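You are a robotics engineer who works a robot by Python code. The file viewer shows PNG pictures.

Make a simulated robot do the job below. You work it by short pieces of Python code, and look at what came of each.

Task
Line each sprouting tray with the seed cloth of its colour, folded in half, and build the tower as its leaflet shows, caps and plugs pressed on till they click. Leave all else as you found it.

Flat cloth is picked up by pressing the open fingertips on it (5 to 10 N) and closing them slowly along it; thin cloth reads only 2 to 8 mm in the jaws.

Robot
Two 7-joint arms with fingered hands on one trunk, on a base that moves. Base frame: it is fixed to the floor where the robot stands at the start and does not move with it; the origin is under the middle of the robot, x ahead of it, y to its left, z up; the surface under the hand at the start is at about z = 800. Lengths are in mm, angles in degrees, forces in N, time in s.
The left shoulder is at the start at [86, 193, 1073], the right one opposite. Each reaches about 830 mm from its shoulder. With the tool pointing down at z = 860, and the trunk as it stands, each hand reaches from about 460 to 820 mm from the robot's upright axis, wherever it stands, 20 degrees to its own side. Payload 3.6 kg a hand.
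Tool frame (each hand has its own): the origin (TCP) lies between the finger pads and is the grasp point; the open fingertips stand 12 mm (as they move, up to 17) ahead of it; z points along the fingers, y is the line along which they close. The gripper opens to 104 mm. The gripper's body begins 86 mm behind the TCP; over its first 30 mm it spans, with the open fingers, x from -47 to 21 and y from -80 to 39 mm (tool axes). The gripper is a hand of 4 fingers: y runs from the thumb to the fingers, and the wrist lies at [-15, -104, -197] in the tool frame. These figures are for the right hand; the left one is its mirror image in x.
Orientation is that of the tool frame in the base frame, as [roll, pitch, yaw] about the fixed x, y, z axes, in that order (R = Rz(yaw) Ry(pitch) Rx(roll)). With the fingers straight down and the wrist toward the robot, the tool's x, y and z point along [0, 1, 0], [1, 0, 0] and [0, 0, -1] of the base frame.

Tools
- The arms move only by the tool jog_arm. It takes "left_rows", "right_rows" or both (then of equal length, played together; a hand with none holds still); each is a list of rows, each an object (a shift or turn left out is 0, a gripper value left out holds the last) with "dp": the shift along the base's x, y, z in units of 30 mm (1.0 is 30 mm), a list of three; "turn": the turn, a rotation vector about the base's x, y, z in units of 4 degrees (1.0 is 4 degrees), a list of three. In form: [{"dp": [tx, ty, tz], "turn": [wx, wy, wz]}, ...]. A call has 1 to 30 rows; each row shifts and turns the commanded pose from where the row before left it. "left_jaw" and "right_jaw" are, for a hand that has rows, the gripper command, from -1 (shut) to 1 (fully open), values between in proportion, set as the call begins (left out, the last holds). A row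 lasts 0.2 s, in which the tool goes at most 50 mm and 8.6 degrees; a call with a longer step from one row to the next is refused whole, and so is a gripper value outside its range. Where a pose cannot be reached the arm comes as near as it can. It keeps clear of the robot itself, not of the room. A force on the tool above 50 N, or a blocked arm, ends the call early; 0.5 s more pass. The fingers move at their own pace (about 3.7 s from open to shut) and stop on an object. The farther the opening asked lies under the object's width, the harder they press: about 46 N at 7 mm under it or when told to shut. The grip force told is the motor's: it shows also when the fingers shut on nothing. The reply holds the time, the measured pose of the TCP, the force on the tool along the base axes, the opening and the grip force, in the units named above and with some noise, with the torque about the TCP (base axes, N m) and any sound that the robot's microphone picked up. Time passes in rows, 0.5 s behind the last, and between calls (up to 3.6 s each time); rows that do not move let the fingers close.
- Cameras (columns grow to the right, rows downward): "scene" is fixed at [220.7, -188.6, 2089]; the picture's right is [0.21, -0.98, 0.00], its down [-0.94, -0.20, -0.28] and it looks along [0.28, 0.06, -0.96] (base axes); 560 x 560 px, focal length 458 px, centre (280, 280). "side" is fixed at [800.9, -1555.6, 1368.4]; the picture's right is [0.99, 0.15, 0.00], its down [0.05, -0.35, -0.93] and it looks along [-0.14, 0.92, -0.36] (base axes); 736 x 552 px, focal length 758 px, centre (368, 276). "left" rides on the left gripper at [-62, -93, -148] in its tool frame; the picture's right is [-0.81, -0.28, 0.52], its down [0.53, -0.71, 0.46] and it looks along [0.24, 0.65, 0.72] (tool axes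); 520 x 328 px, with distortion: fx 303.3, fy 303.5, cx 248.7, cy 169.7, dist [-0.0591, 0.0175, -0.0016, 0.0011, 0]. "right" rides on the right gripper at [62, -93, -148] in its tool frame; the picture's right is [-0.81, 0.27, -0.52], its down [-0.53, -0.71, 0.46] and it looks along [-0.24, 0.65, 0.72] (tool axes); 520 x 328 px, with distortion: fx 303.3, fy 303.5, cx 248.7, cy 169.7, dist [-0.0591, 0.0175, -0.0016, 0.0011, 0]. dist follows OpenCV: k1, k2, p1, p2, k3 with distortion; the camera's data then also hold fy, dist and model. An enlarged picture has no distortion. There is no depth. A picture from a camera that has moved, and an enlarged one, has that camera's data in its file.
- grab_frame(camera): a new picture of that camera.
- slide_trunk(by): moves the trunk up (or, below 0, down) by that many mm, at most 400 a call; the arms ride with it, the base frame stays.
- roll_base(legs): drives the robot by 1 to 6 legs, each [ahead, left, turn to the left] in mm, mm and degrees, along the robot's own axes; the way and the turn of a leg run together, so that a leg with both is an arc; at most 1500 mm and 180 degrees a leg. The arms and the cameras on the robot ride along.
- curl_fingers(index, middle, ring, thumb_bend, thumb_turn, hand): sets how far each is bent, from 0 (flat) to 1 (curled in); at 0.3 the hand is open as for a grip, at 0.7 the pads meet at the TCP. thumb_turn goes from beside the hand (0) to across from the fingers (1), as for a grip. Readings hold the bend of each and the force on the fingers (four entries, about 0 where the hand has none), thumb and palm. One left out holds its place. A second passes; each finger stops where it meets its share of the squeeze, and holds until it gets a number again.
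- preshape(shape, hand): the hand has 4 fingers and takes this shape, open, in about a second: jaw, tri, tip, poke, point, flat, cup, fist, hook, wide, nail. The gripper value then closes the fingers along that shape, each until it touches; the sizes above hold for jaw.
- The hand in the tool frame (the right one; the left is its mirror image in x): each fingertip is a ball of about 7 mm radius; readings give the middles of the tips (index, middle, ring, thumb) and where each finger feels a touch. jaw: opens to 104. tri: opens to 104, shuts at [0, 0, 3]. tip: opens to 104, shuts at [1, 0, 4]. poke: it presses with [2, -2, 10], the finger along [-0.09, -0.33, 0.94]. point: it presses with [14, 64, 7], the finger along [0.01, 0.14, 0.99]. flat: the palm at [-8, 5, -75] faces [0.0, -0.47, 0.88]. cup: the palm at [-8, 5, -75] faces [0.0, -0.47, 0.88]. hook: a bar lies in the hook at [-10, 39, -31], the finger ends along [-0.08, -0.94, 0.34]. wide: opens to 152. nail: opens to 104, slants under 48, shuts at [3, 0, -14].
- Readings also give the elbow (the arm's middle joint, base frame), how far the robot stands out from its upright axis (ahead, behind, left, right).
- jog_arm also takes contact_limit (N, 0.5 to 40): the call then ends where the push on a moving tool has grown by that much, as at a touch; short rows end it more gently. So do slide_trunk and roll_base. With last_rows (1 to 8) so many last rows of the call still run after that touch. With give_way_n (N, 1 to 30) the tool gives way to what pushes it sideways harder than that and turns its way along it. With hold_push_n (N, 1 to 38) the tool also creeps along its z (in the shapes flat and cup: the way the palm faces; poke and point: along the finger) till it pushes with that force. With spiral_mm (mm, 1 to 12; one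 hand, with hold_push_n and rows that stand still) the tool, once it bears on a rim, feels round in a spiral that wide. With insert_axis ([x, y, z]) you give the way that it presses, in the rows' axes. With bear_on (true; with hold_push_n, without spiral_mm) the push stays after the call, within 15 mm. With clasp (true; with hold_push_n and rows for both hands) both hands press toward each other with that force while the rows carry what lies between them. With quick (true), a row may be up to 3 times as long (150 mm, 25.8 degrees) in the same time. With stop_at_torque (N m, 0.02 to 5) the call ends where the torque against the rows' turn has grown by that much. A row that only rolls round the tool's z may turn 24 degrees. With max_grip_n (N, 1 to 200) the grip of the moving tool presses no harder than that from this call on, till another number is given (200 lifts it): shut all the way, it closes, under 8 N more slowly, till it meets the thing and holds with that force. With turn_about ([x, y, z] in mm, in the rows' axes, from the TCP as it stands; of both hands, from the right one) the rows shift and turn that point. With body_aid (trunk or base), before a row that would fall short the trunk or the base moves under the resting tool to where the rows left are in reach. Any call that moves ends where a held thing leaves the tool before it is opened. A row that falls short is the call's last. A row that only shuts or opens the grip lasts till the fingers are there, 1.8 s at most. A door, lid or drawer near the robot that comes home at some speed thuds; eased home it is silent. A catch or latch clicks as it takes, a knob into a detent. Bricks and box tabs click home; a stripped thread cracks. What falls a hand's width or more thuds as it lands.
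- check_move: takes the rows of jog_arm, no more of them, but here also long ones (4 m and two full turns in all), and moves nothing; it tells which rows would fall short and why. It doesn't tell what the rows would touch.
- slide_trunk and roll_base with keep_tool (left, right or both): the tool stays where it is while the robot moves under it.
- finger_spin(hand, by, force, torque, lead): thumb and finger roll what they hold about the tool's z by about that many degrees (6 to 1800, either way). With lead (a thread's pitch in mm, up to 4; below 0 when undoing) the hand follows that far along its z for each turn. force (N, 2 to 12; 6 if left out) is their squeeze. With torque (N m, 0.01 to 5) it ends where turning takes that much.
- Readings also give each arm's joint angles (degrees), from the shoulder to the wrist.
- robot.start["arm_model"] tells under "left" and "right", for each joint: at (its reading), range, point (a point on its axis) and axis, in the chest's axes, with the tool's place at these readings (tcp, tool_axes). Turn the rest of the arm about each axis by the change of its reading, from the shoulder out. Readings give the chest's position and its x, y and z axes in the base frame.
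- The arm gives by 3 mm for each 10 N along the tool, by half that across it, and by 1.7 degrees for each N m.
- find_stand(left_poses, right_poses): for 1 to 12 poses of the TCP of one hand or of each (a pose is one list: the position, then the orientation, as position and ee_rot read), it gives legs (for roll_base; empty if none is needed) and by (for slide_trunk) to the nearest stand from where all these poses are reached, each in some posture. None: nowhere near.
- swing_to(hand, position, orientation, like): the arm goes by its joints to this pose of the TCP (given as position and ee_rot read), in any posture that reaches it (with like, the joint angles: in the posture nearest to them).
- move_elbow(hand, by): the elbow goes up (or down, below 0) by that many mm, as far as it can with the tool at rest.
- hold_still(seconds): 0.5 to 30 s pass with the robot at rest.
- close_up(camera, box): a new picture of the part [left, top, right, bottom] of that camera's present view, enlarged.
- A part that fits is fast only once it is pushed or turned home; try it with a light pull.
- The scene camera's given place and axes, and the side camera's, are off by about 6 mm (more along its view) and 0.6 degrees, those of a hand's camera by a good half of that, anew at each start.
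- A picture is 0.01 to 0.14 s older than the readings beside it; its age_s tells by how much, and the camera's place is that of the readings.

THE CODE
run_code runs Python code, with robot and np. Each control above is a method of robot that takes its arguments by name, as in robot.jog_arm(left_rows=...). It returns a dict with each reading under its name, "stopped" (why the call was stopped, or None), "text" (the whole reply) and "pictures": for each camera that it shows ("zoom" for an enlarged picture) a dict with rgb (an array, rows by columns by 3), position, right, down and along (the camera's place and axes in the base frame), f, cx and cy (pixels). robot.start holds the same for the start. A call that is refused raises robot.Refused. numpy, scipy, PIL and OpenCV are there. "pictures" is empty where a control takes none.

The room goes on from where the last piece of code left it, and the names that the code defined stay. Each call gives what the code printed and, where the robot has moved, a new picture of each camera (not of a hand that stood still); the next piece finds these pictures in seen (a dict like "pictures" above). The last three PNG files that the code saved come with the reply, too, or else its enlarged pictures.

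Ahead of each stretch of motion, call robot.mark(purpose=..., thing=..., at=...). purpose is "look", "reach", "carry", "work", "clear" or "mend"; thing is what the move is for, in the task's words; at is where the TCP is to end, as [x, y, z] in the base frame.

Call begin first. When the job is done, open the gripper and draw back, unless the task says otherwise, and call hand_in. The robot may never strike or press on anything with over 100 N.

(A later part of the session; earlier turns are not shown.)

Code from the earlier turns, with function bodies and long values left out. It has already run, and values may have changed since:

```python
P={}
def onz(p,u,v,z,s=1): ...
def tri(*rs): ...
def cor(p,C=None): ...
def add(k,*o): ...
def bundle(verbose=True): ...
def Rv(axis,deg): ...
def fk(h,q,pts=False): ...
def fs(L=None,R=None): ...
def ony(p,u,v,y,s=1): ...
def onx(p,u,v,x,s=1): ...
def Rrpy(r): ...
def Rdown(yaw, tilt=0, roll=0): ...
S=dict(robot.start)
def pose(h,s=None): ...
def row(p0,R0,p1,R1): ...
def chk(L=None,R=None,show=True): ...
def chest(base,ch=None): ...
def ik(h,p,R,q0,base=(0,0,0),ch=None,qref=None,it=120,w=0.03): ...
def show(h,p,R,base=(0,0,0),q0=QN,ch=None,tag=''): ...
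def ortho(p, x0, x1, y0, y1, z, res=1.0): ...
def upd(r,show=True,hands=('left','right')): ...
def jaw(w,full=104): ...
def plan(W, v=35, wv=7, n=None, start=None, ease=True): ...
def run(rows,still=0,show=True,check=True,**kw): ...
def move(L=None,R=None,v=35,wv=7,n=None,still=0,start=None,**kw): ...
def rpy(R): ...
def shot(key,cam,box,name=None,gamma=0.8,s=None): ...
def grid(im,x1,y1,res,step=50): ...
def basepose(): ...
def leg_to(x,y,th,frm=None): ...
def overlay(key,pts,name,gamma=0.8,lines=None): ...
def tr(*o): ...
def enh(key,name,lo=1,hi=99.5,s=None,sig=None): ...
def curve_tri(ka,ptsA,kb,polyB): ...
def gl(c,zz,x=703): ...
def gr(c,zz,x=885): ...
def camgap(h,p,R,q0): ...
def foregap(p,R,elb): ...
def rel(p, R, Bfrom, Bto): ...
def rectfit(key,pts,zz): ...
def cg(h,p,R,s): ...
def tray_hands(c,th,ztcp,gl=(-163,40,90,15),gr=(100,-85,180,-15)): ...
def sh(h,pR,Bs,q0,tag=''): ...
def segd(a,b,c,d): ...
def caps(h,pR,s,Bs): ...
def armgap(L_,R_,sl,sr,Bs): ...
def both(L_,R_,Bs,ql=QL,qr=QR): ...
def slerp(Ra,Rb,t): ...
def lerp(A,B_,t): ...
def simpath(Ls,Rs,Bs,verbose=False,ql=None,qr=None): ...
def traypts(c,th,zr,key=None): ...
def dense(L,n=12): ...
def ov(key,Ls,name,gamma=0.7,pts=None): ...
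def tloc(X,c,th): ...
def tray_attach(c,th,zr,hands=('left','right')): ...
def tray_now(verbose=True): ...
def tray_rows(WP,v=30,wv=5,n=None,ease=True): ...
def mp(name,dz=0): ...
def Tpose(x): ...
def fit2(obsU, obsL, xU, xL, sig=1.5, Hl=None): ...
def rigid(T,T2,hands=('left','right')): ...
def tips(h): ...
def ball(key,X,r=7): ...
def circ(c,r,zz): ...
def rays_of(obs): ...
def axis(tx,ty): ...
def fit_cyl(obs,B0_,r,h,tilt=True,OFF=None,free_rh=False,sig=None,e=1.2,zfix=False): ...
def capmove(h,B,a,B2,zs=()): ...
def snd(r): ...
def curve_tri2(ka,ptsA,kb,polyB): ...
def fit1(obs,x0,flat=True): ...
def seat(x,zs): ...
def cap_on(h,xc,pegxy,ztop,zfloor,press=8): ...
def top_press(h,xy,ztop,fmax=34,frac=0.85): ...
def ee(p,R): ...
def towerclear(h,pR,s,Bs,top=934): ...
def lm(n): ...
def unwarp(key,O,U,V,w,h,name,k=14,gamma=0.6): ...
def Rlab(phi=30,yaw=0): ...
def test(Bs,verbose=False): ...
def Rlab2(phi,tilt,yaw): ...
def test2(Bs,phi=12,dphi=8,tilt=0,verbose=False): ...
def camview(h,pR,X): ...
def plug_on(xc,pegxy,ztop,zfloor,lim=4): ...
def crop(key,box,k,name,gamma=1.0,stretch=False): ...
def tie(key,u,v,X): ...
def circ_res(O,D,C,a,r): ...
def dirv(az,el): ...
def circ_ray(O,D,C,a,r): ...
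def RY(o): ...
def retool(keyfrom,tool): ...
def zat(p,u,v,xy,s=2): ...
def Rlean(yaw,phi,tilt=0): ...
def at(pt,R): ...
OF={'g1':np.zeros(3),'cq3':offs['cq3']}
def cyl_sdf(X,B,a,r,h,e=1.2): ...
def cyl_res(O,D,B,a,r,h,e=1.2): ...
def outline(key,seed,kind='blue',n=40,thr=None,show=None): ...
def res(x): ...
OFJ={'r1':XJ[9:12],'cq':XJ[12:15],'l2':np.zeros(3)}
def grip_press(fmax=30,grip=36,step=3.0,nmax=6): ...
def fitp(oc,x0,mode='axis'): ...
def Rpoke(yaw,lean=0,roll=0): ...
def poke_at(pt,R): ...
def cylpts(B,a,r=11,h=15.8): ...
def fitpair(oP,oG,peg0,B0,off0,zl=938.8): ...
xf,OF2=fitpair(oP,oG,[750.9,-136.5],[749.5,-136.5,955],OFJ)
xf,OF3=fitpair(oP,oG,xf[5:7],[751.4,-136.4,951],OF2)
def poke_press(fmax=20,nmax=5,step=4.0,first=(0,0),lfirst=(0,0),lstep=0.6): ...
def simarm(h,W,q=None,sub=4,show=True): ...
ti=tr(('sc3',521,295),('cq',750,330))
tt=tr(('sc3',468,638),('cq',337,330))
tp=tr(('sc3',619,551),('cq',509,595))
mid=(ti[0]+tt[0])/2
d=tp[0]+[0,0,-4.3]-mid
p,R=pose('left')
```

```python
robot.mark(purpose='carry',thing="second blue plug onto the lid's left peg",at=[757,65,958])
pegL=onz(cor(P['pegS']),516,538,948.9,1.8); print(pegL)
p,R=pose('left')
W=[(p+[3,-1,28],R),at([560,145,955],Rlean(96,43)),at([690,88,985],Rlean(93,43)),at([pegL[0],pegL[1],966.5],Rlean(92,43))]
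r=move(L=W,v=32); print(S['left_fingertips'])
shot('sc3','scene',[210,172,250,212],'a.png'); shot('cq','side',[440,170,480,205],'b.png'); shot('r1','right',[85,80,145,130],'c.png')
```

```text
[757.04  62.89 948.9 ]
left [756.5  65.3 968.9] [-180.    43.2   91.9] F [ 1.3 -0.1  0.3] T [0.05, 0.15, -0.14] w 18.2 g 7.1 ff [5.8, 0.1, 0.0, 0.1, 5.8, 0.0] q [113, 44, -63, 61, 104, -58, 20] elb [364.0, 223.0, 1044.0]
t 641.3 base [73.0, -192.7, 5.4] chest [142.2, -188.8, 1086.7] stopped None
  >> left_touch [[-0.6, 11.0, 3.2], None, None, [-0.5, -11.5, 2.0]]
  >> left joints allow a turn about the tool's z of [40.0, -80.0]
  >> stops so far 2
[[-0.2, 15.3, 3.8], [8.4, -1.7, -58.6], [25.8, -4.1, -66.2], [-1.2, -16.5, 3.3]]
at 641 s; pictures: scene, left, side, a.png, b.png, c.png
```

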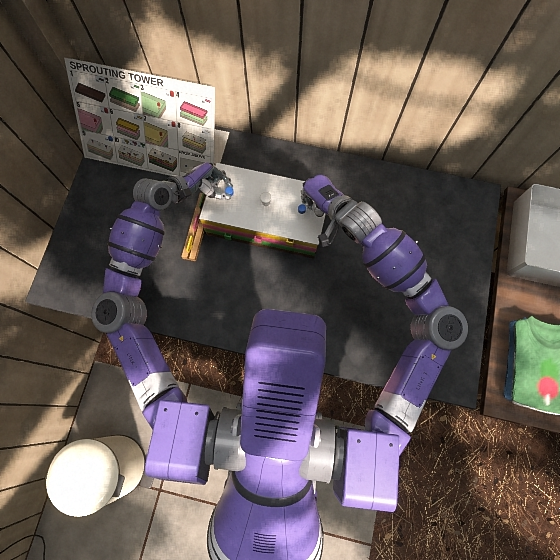

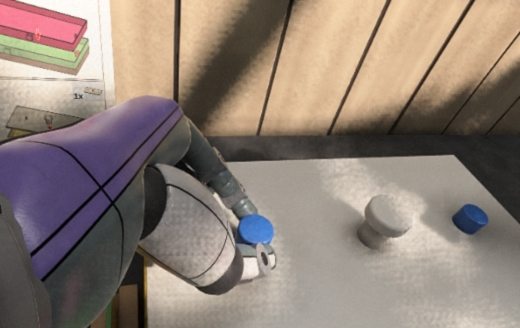

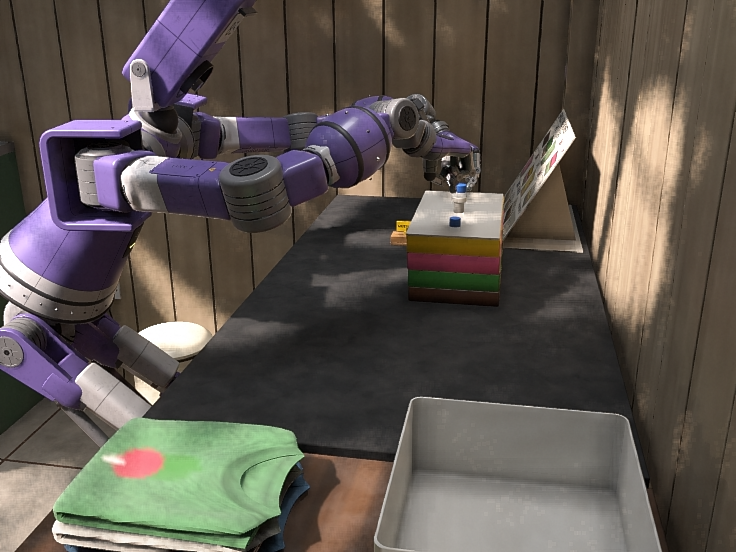

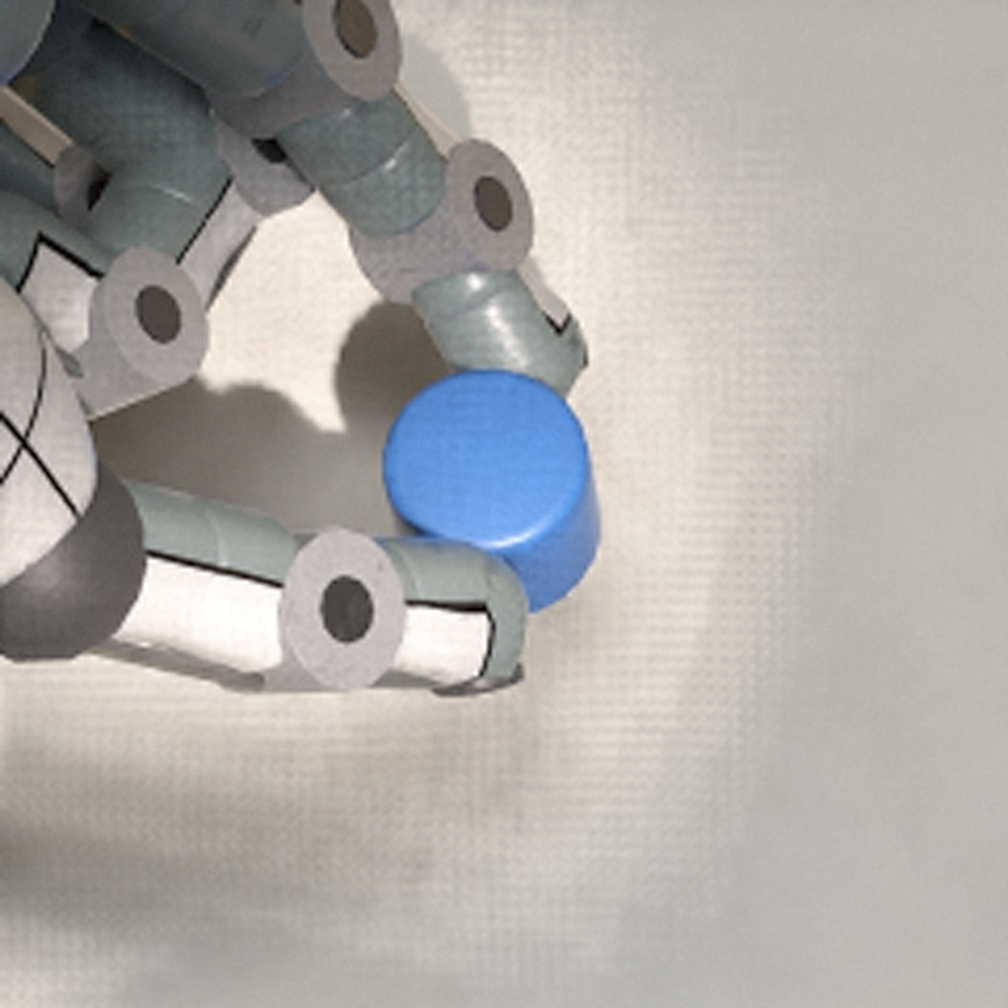

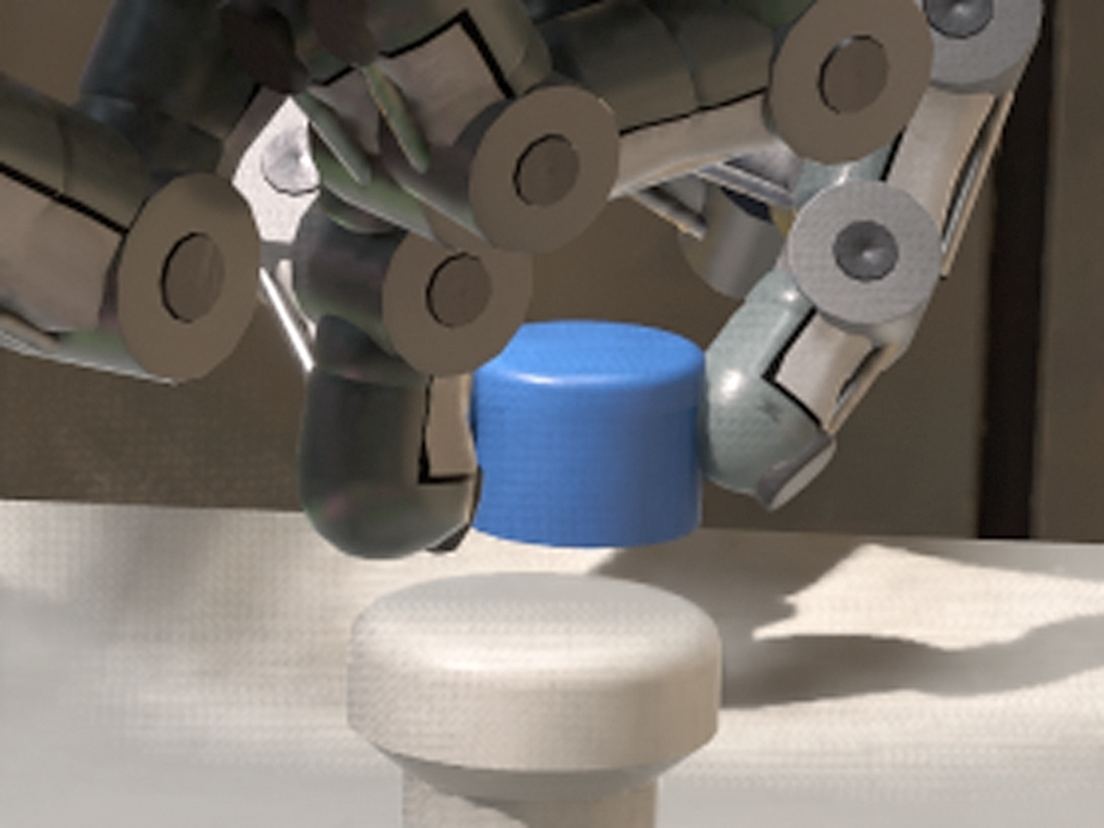

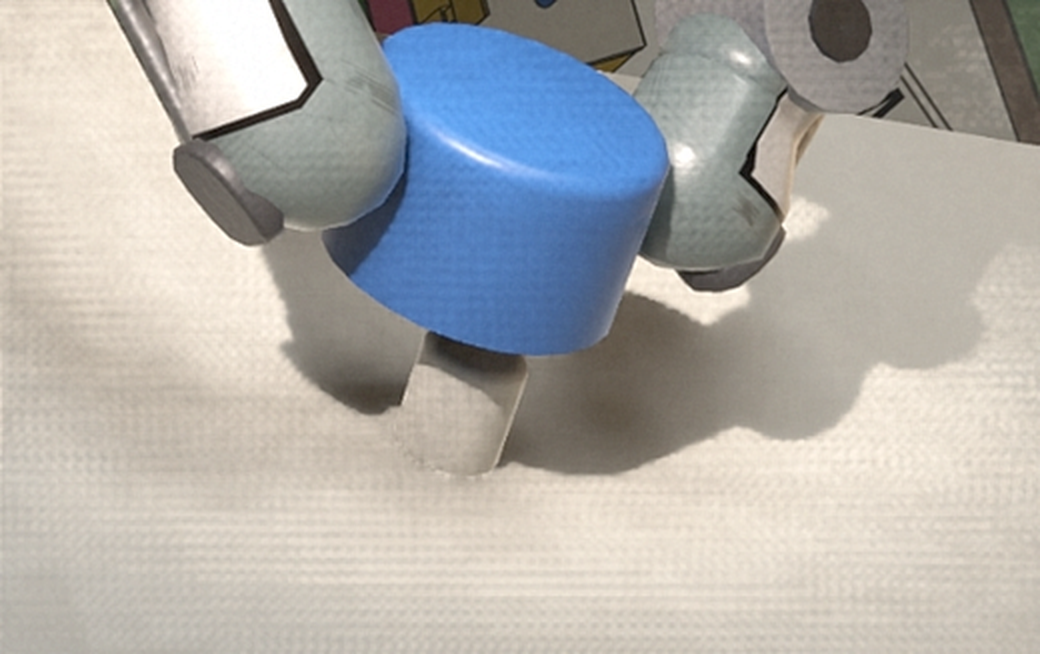

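```python
import inspect
print(pose('left'),pose('right'))
print([k for k in P.keys()][-30:])
```

```text
(array([756.5,  65.3, 968.9]), array([[-0.02,  1.  ,  0.02],
       [ 0.73,  0.03, -0.68],
       [-0.68, -0.  , -0.73]])) (array([ 746.8, -145.2, 1013.3]), array([[-0.68,  0.71,  0.19],
       [ 0.73,  0.62,  0.29],
       [ 0.09,  0.33, -0.94]]))
['hl', 'hq', 'hs', 'hl2', 'hq2', 'hr2', 'hq3', 'pk_r', 'pk_l', 'lb_s', 'lb_l1', 'lb_l2', 't1', 'p1', 'ts', 'pq', 'g1', 'g2', 'cq3', 'sc3', 'm1', 'm2', 'm3', 'ts2', 'rr', 'cqA', 'r1A', 'cq2', 'pegS', 'pegR']
at 641 s; pictures: none, as the robot has not moved
```

```python
shot('r1','right',[85,80,145,130],'a.png')
shot('sc3','scene',[210,172,250,212],'b.png')
shot('cq','side',[440,170,480,205],'c.png')
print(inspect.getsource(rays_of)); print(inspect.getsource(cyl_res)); print(OFJ)
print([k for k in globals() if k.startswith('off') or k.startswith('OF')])
```

```text
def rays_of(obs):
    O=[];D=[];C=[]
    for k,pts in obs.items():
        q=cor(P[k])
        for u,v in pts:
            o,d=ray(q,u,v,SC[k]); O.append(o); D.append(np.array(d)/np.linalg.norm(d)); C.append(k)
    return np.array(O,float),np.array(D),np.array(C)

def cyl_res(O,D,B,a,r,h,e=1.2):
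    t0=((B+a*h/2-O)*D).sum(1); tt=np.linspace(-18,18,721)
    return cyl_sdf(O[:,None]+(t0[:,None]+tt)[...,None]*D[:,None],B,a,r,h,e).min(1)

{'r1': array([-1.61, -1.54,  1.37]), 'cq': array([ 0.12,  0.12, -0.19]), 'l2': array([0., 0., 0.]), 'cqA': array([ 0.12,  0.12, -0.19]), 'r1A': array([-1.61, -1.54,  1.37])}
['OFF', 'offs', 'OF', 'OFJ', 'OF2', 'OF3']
at 641 s; pictures: a.png, b.png, c.png
```

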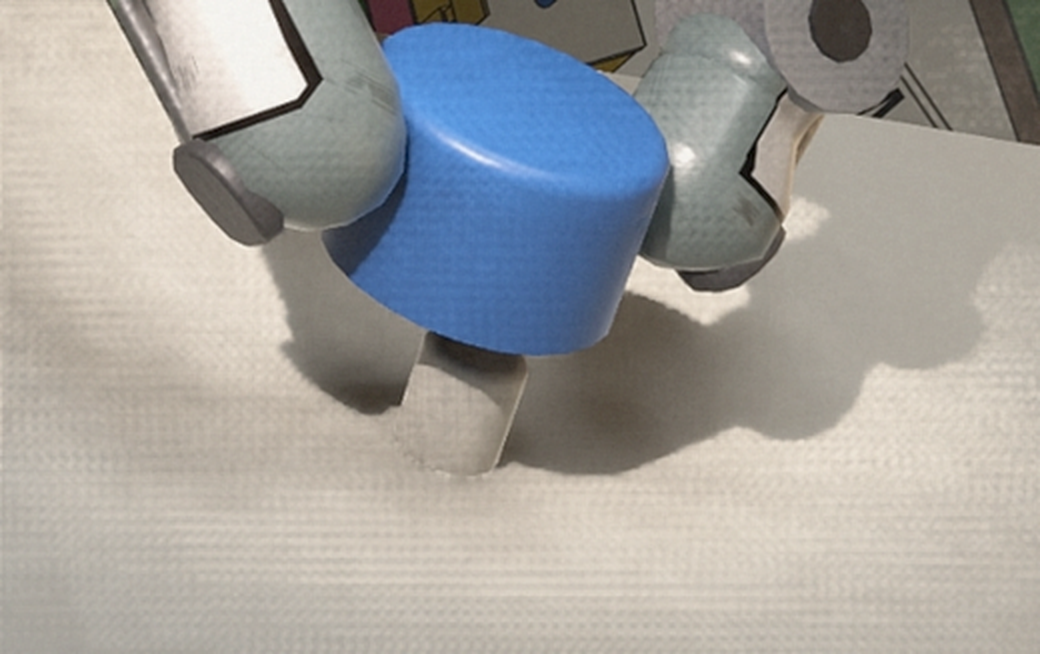

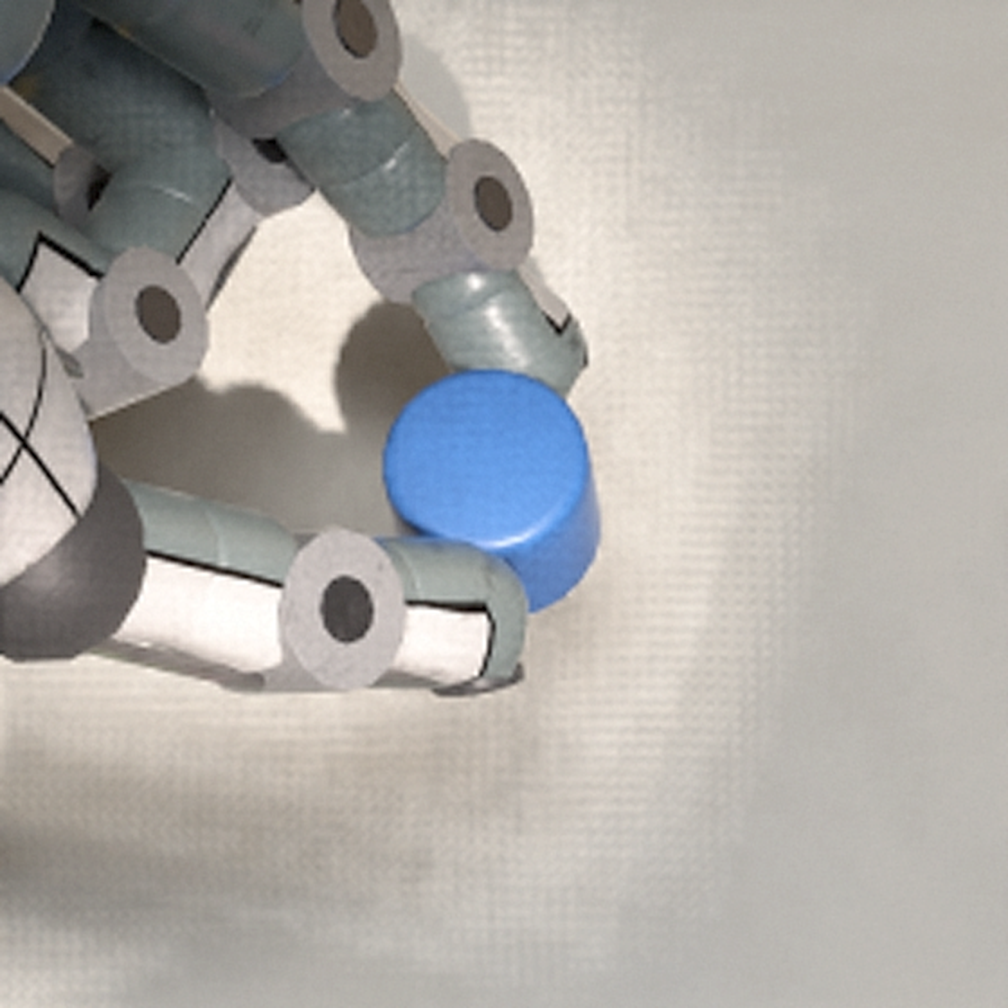

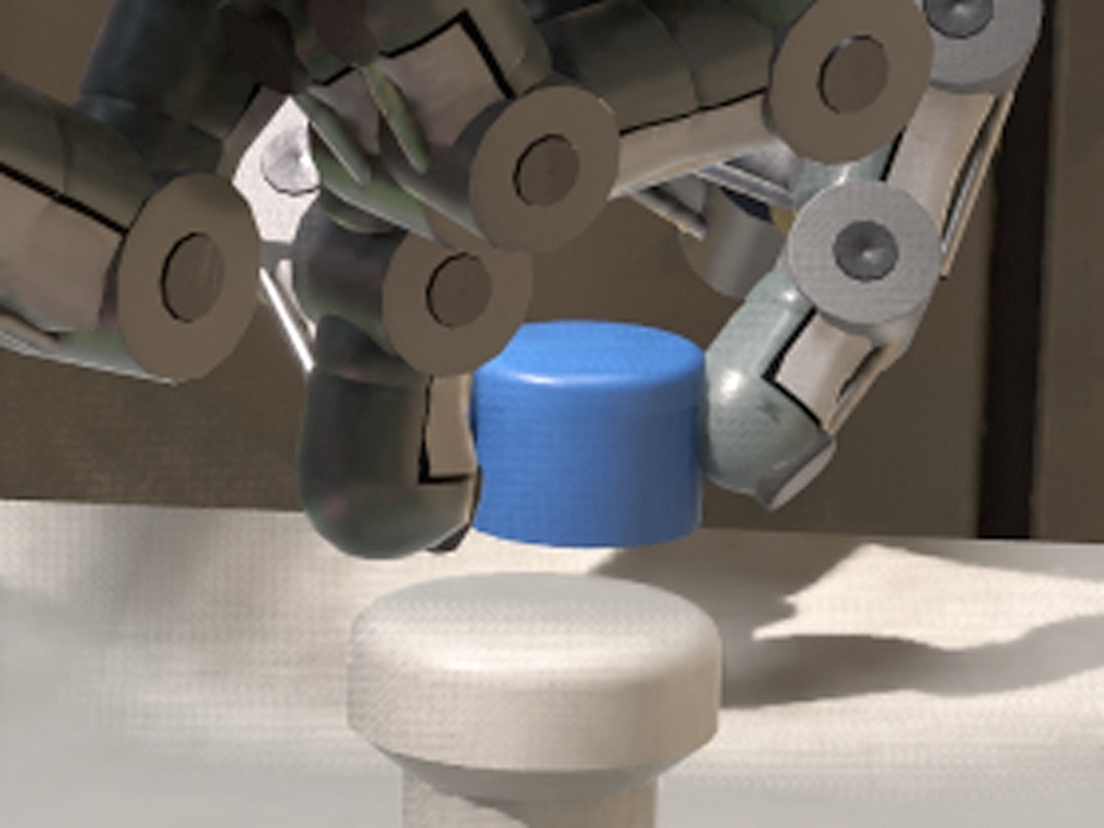

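```python
crop('pegS',(400,420,640,660),4,'a.png',1.5,True)
print(camview('left',pose('left'),[[757,63,955],[757,63,940]]))
shot('l2','left',[225,120,305,200],'b.png')
print(OF,OF2,OF3)
```

```text
(array([ 661.69,  118.3 , 1119.23]), array([[250.7 , 239.2 ],
       [246.66, 251.3 ]]))
{'g1': array([0., 0., 0.]), 'cq3': array([ 0.9,  0. , -2.1])} {'cq': array([ 0.27, -0.15,  0.02]), 'r1': array([-1.77, -1.27,  1.49])} {'cq': array([-0.2 , -0.38, -0.37]), 'r1': array([-1.34, -1.08,  0.69])}
at 641 s; pictures: a.png, b.png
```

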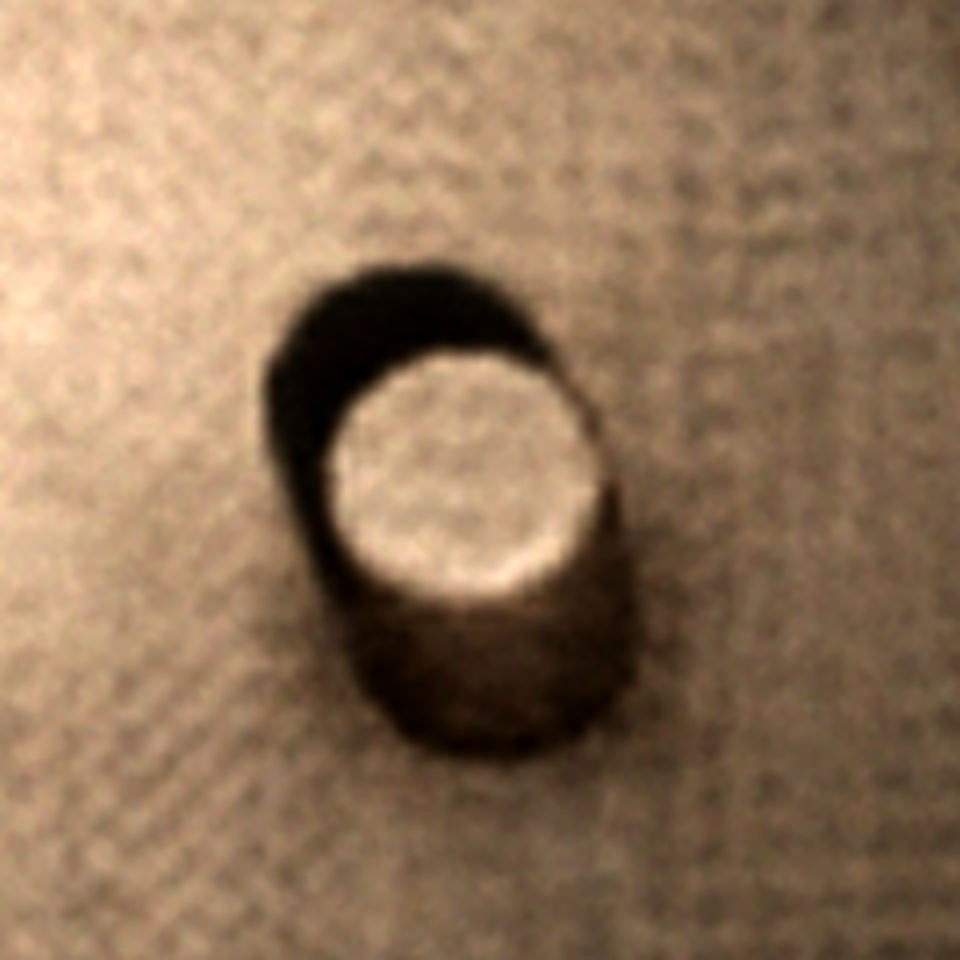

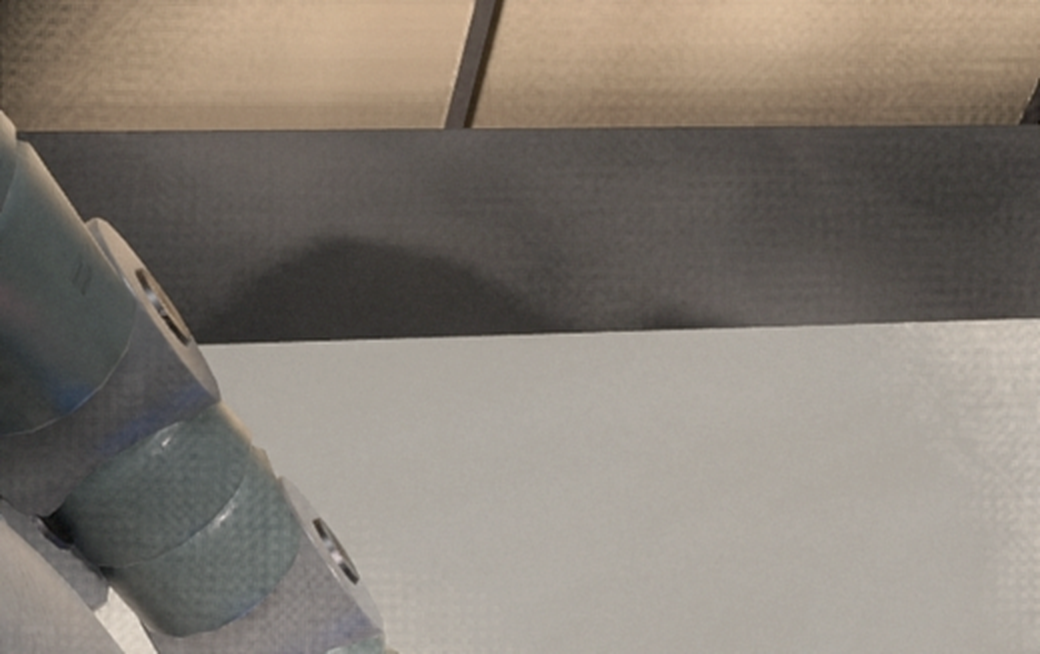

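```python
shot('l2','left',[215,205,290,265],'b.png')
pegS_pts=[(400+u/4,420+v/4) for u,v in [(327,470),(345,410),(400,365),(470,350),(540,368),(590,420),(618,500),(638,620),(625,690),(570,740),(490,760),(410,740),(360,680)]]
oP={'r1':[(385,40),(420,26),(460,23),(520,35),(580,62),(630,100),(660,140),(668,170),(640,250),(608,335),(580,351),(535,356),(480,347),(420,325),(365,292),(330,255),(323,235)],
'sc3':[(384,465),(400,415),(440,380),(490,370),(540,382),(575,418),(590,470),(600,525),(590,570),(560,598),(530,611),(395,505)],
'cq':[(530,323),(580,320),(640,326),(690,341),(705,360),(700,500),(698,526),(660,541),(590,548),(520,542),(480,531)]}
oG={'r1':[(425,337),(403,398),(391,435),(527,370),(512,425),(497,466),(470,475)],'sc3':pegS_pts}
x,of=fitpair(oP,oG,[757,62.9],[757,63,955],{'r1':np.array([-1.5,-1.3,1.]),'sc3':np.zeros(3),'cq':np.zeros(3)})
```

```text
plug [754.58  63.5  955.96] tilt [-0.2  -1.18] peg [757.09  63.01] plug-peg [-2.5   0.49] rms 0.14 {'r1': [-1.2, -0.9, 1.1], 'sc3': [-0.6, -0.3, 1.3], 'cq': [0.3, -0.1, -0.1]}
at 641 s; pictures: b.png
```

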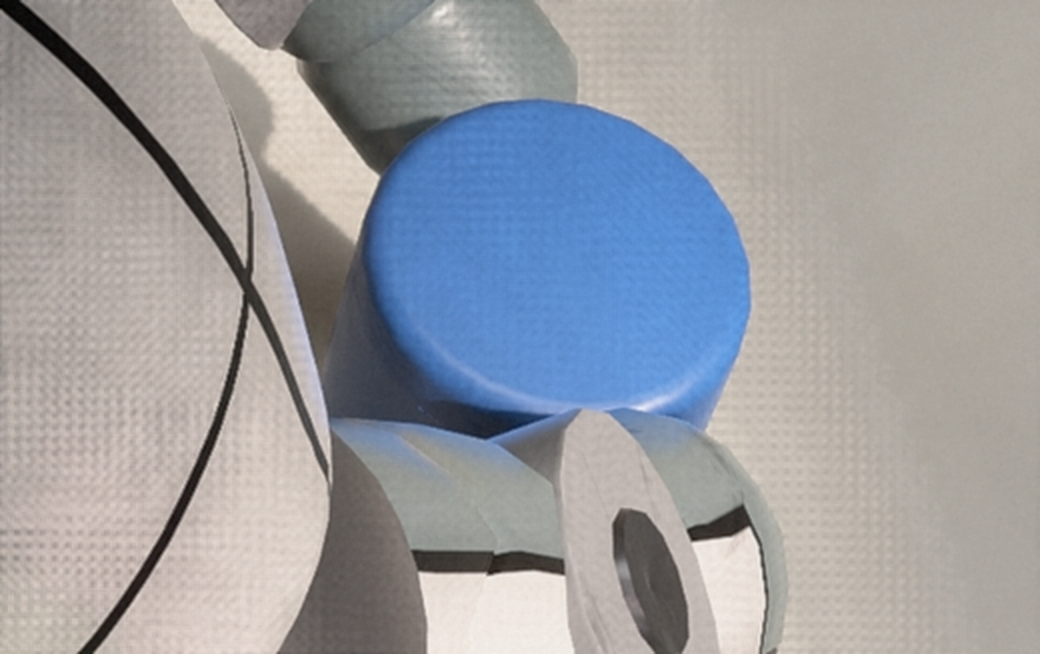

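```python
W=capmove('left',x[:3],axis(x[3],x[4]),x[5:7],(951.2,))
robot.mark(purpose='carry',thing='second blue plug',at=W[-1][0].round(1).tolist())
r=move(L=W,n=3,still=1); snd(r)
shot('r1','right',[85,80,145,130],'a.png')
shot('sc3','scene',[210,172,250,212],'b.png')
shot('cq','side',[440,170,480,205],'c.png')
```

```text
left [759.6  65.2 963.6] [-179.7   43.9   92.1] F [1.3 0.1 0.4] T [0.05, 0.16, -0.15] w 18.1 g 6.3 ff [5.7, 0.1, 0.0, 0.0, 5.7, 0.1] q [113, 43, -62, 60, 104, -57, 19] elb [367.0, 220.0, 1041.0]
t 642.1 base [73.0, -192.7, 5.4] chest [142.3, -188.8, 1086.7] stopped None
  >> left_touch [[-0.9, 10.3, 3.6], None, None, [-1.9, -10.1, 1.9]]
  >> left joints allow a turn about the tool's z of [40.0, -70.0]
  >> stops so far 2
[]
at 642 s; pictures: scene, left, side, a.png, b.png, c.png
```

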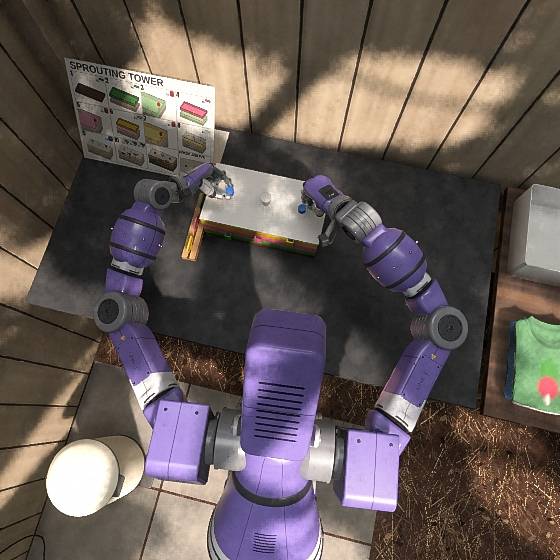

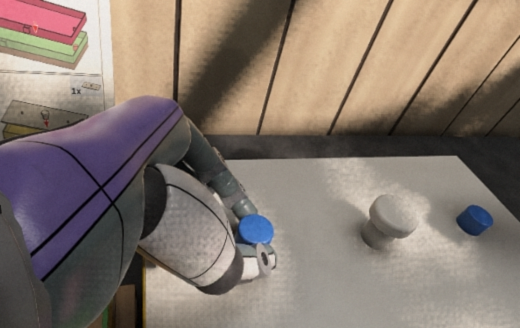

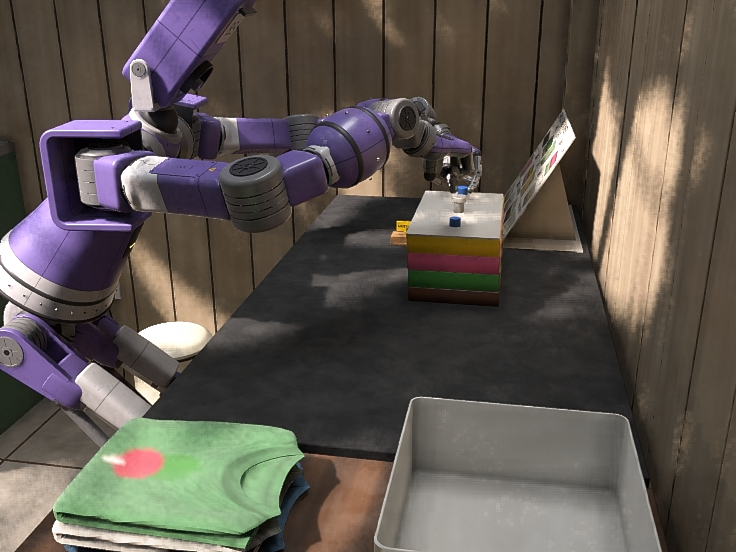

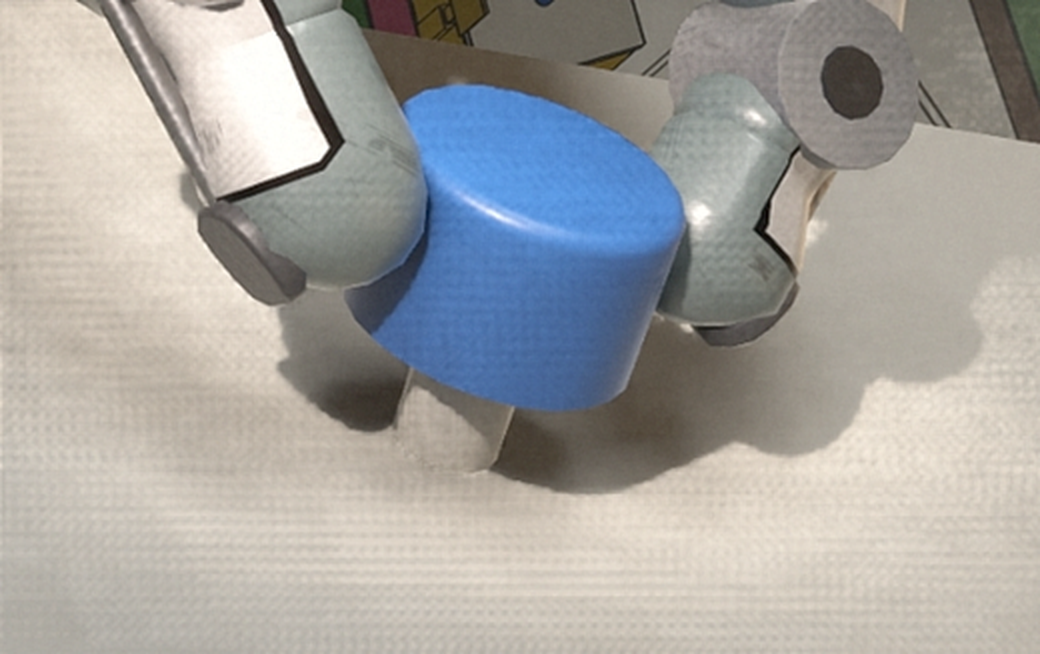

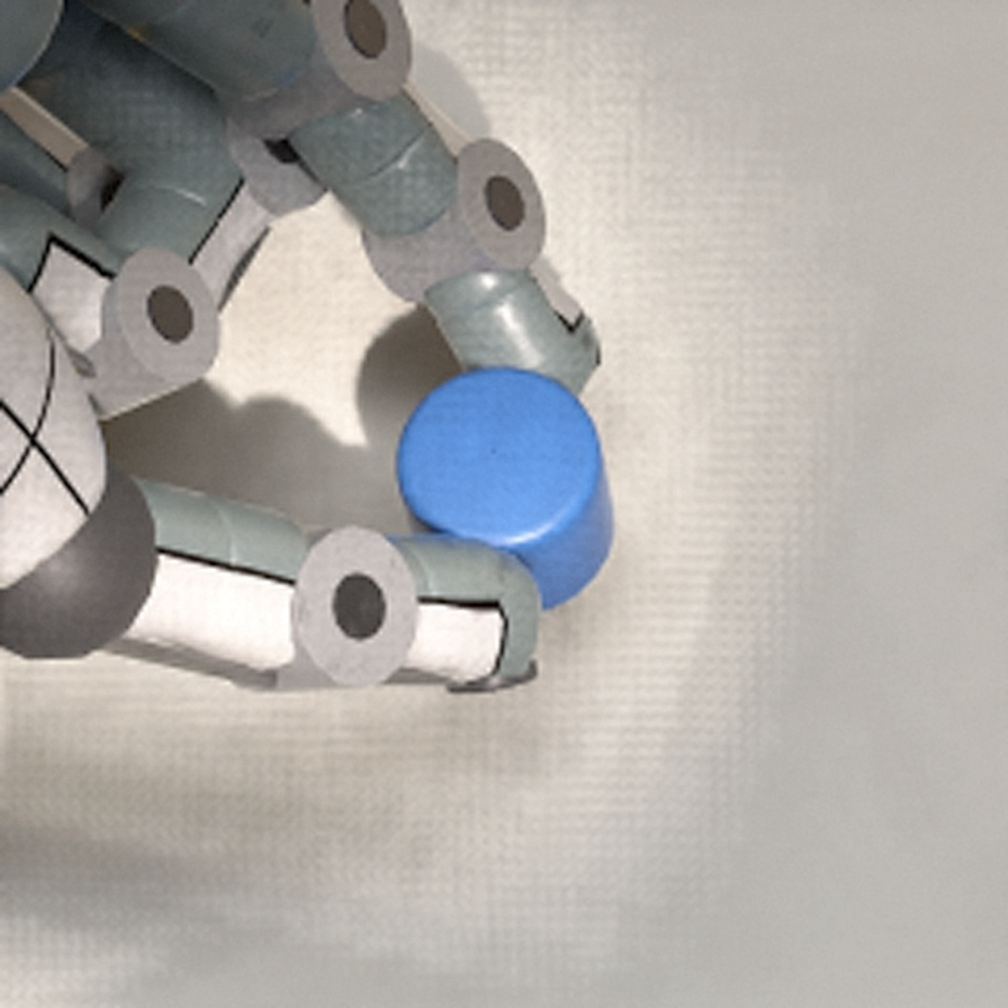

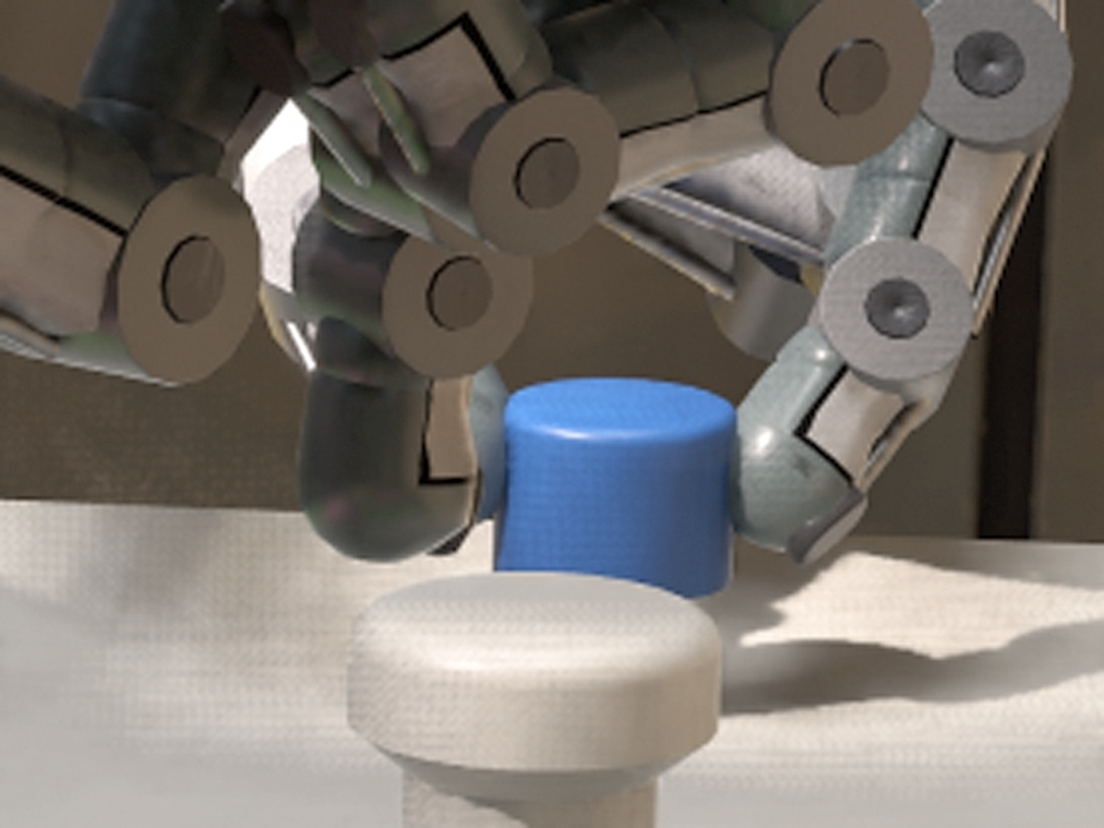

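```python
oP={'r1':[(405,103),(430,88),(465,84),(530,93),(600,121),(650,158),(678,195),(685,222),(658,305),(627,390),(600,405),(555,411),(500,403),(440,381),(385,349),(352,315),(345,293)],
'sc3':[(398,462),(412,415),(450,379),(502,367),(552,379),(588,415),(603,468),(613,520),(603,565),(573,595),(545,608),(410,505)],
'cq':[(510,398),(550,383),(615,378),(680,385),(725,399),(736,415),(729,545),(728,580),(710,595),(499,530),(497,565),(504,420)]}
oG={'r1':[(411,370),(403,398),(391,435),(516,408),(507,437),(497,466),(470,475)],'sc3':pegS_pts}
x,of=fitpair(oP,oG,[757,62.9],[757,63,951],{'r1':np.array([-1.2,-0.9,1.1]),'sc3':np.array([-.6,-.3,1.3]),'cq':np.array([.3,-.1,-.1])})
```

```text
plug [757.73  63.46 951.1 ] tilt [ 0.14 -0.83] peg [757.37  63.27] plug-peg [0.37 0.2 ] rms 0.17 {'r1': [-0.6, 0.1, 0.9], 'sc3': [-1.0, -0.3, 2.5], 'cq': [0.1, -1.1, 0.5]}
at 642 s; pictures: none, as the robot has not moved
```

```python
p,R=pose('left')
tgt=p+np.array([-0.37,-0.2,-5.6])
robot.mark(purpose='carry',thing='second blue plug',at=tgt.round(1).tolist())
r=move(L=[(p+np.array([-0.37,-0.2,-1.5]),R),(tgt,R)],v=1.5,contact_limit=4); snd(r)
shot('r1','right',[85,80,145,130],'a.png')
shot('cq','side',[440,170,480,205],'c.png')
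```

```text
left [758.9  64.6 959.4] [-179.9   44.    92. ] F [1.4 0.  1.4] T [0.02, 0.14, -0.14] w 18.1 g 7.1 ff [5.5, 0.0, 0.1, 0.0, 5.5, 0.1] q [112, 43, -62, 60, 104, -57, 19] elb [366.0, 220.0, 1038.0]
t 643.5 base [73.0, -192.7, 5.4] chest [142.2, -188.9, 1086.7] stopped None
  >> left_touch [[-1.5, 10.5, 2.6], None, None, [-1.3, -11.0, 1.9]]
  >> left joints allow a turn about the tool's z of [40.0, -80.0]
  >> stops so far 2
[]
at 644 s; pictures: scene, left, side, a.png, c.png
```

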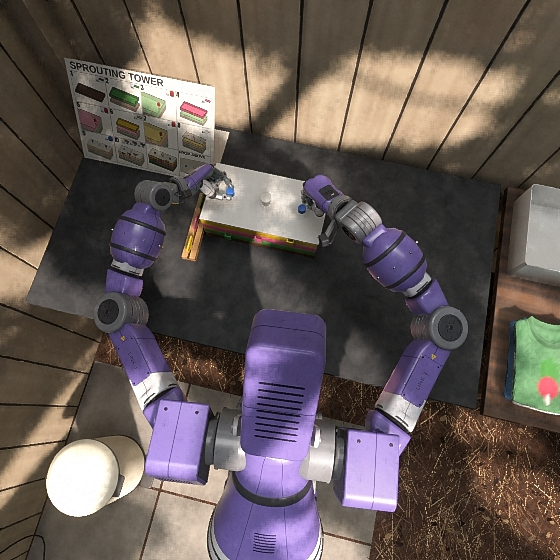

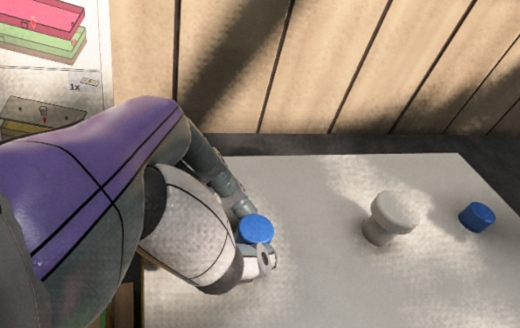

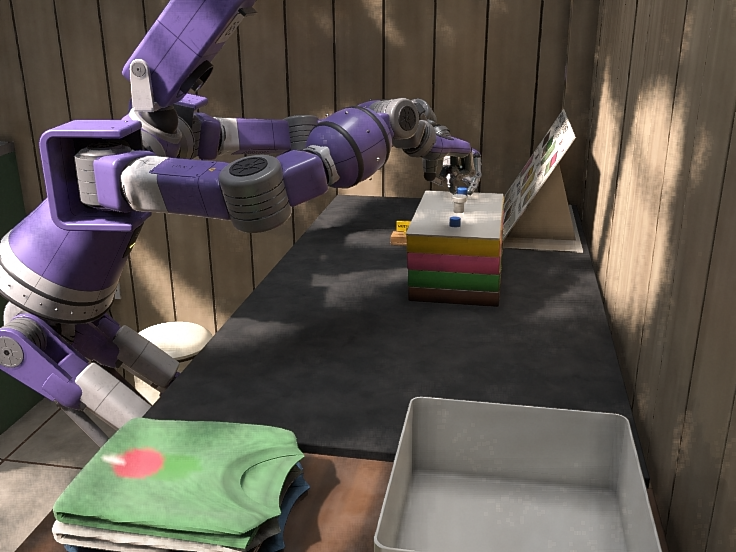

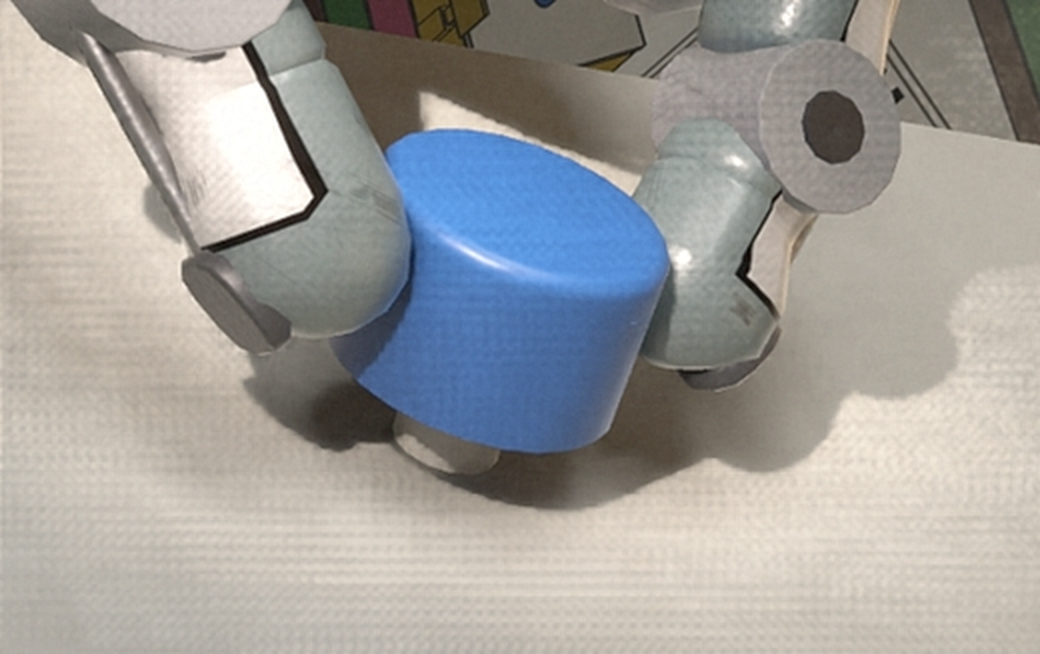

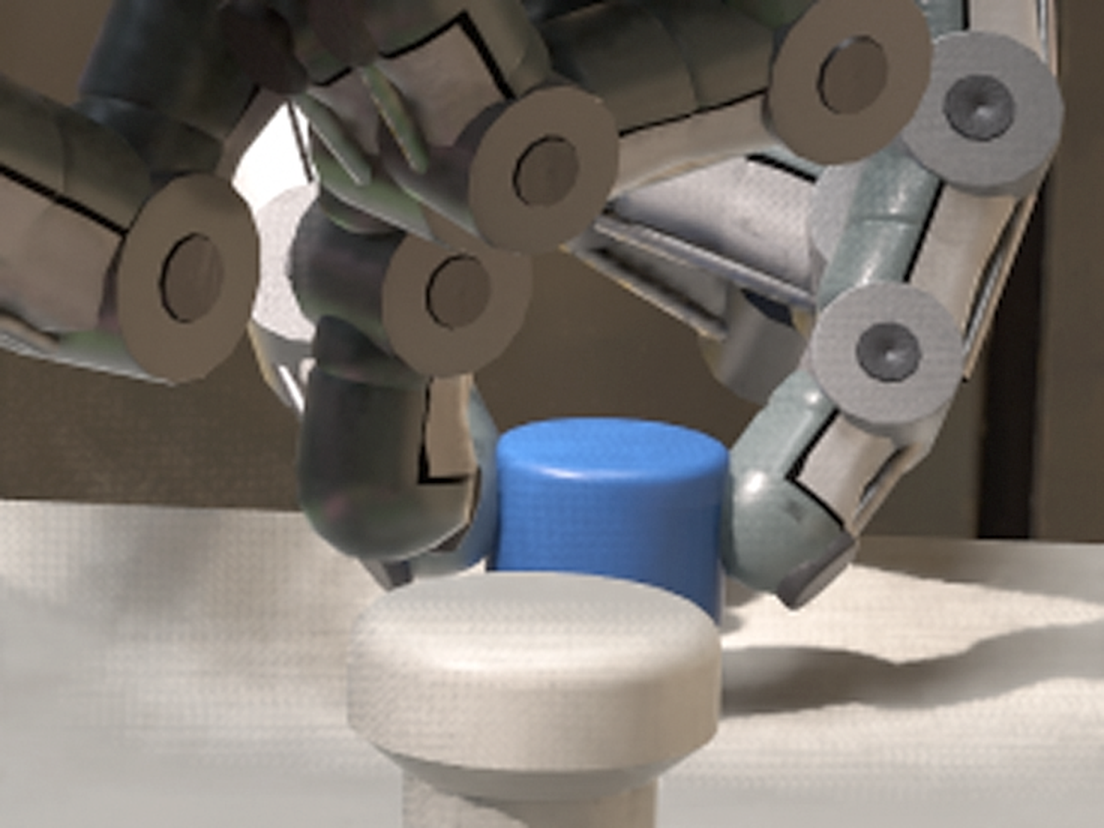

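```python
shot('sc3','scene',[210,172,250,212],'b.png')
oP={'r1':[(388,149),(412,133),(450,129),(515,139),(585,166),(635,202),(662,240),(668,265),(641,350),(610,428),(583,445),(540,453),(485,444),(425,421),(370,389),(340,357),(332,338)],
'cq':[(502,436),(545,421),(605,417),(670,425),(715,440),(728,458),(722,560),(719,610),(490,560),(496,470)]}
oG={'r1':[(397,412),(391,435),(500,453),(497,466),(470,475)]}
x2=fit_cyl(oP,np.array([757,63,947.]),10.98,15.8,OFF=of)
TOP=x2[:3]+axis(*x2[3:5])*15.8; print(TOP)
for yaw in (120,125,132):
    Rp=Rpoke(yaw); W=[poke_at([750,-60,1008],Rp),poke_at(TOP+[0,-20,35],Rp),poke_at(TOP+[0,0,12],Rp),poke_at(TOP+[0,0,-25],Rp)]
    chk(R=W)
print(tips('right'),tips('left'))
```

```text
B [756.86  62.16 947.72] tilt [ 0.7 -0. ] r,h 10.95 15.8 rms 0.20 
[757.05  62.15 963.52]
every row is in reach
right fingertips at the last pose, as now bent (base frame): [[758.0, 62.0, 946.0], [748.0, 38.0, 990.0], [751.0, 21.0, 996.0], [742.0, 53.0, 986.0]]
every row is in reach
right fingertips at the last pose, as now bent (base frame): [[758.0, 62.0, 946.0], [750.0, 38.0, 990.0], [755.0, 21.0, 996.0], [743.0, 52.0, 986.0]]
every row is in reach
right fingertips at the last pose, as now bent (base frame): [[758.0, 62.0, 946.0], [753.0, 37.0, 990.0], [760.0, 21.0, 996.0], [744.0, 50.0, 986.0]]
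[array([ 746.59, -142.75, 1010.53]), array([ 741.28, -167.99, 1054.98]), array([ 747.74, -183.68, 1061.05]), array([ 734.24, -154.78, 1051.45])] [array([774.28,  62.33, 956.79]), array([755.67, 111.27, 995.72]), array([752.67, 128.97, 989.1 ]), array([742.51,  60.89, 957.88])]
at 644 s; pictures: scene, side, b.png
```

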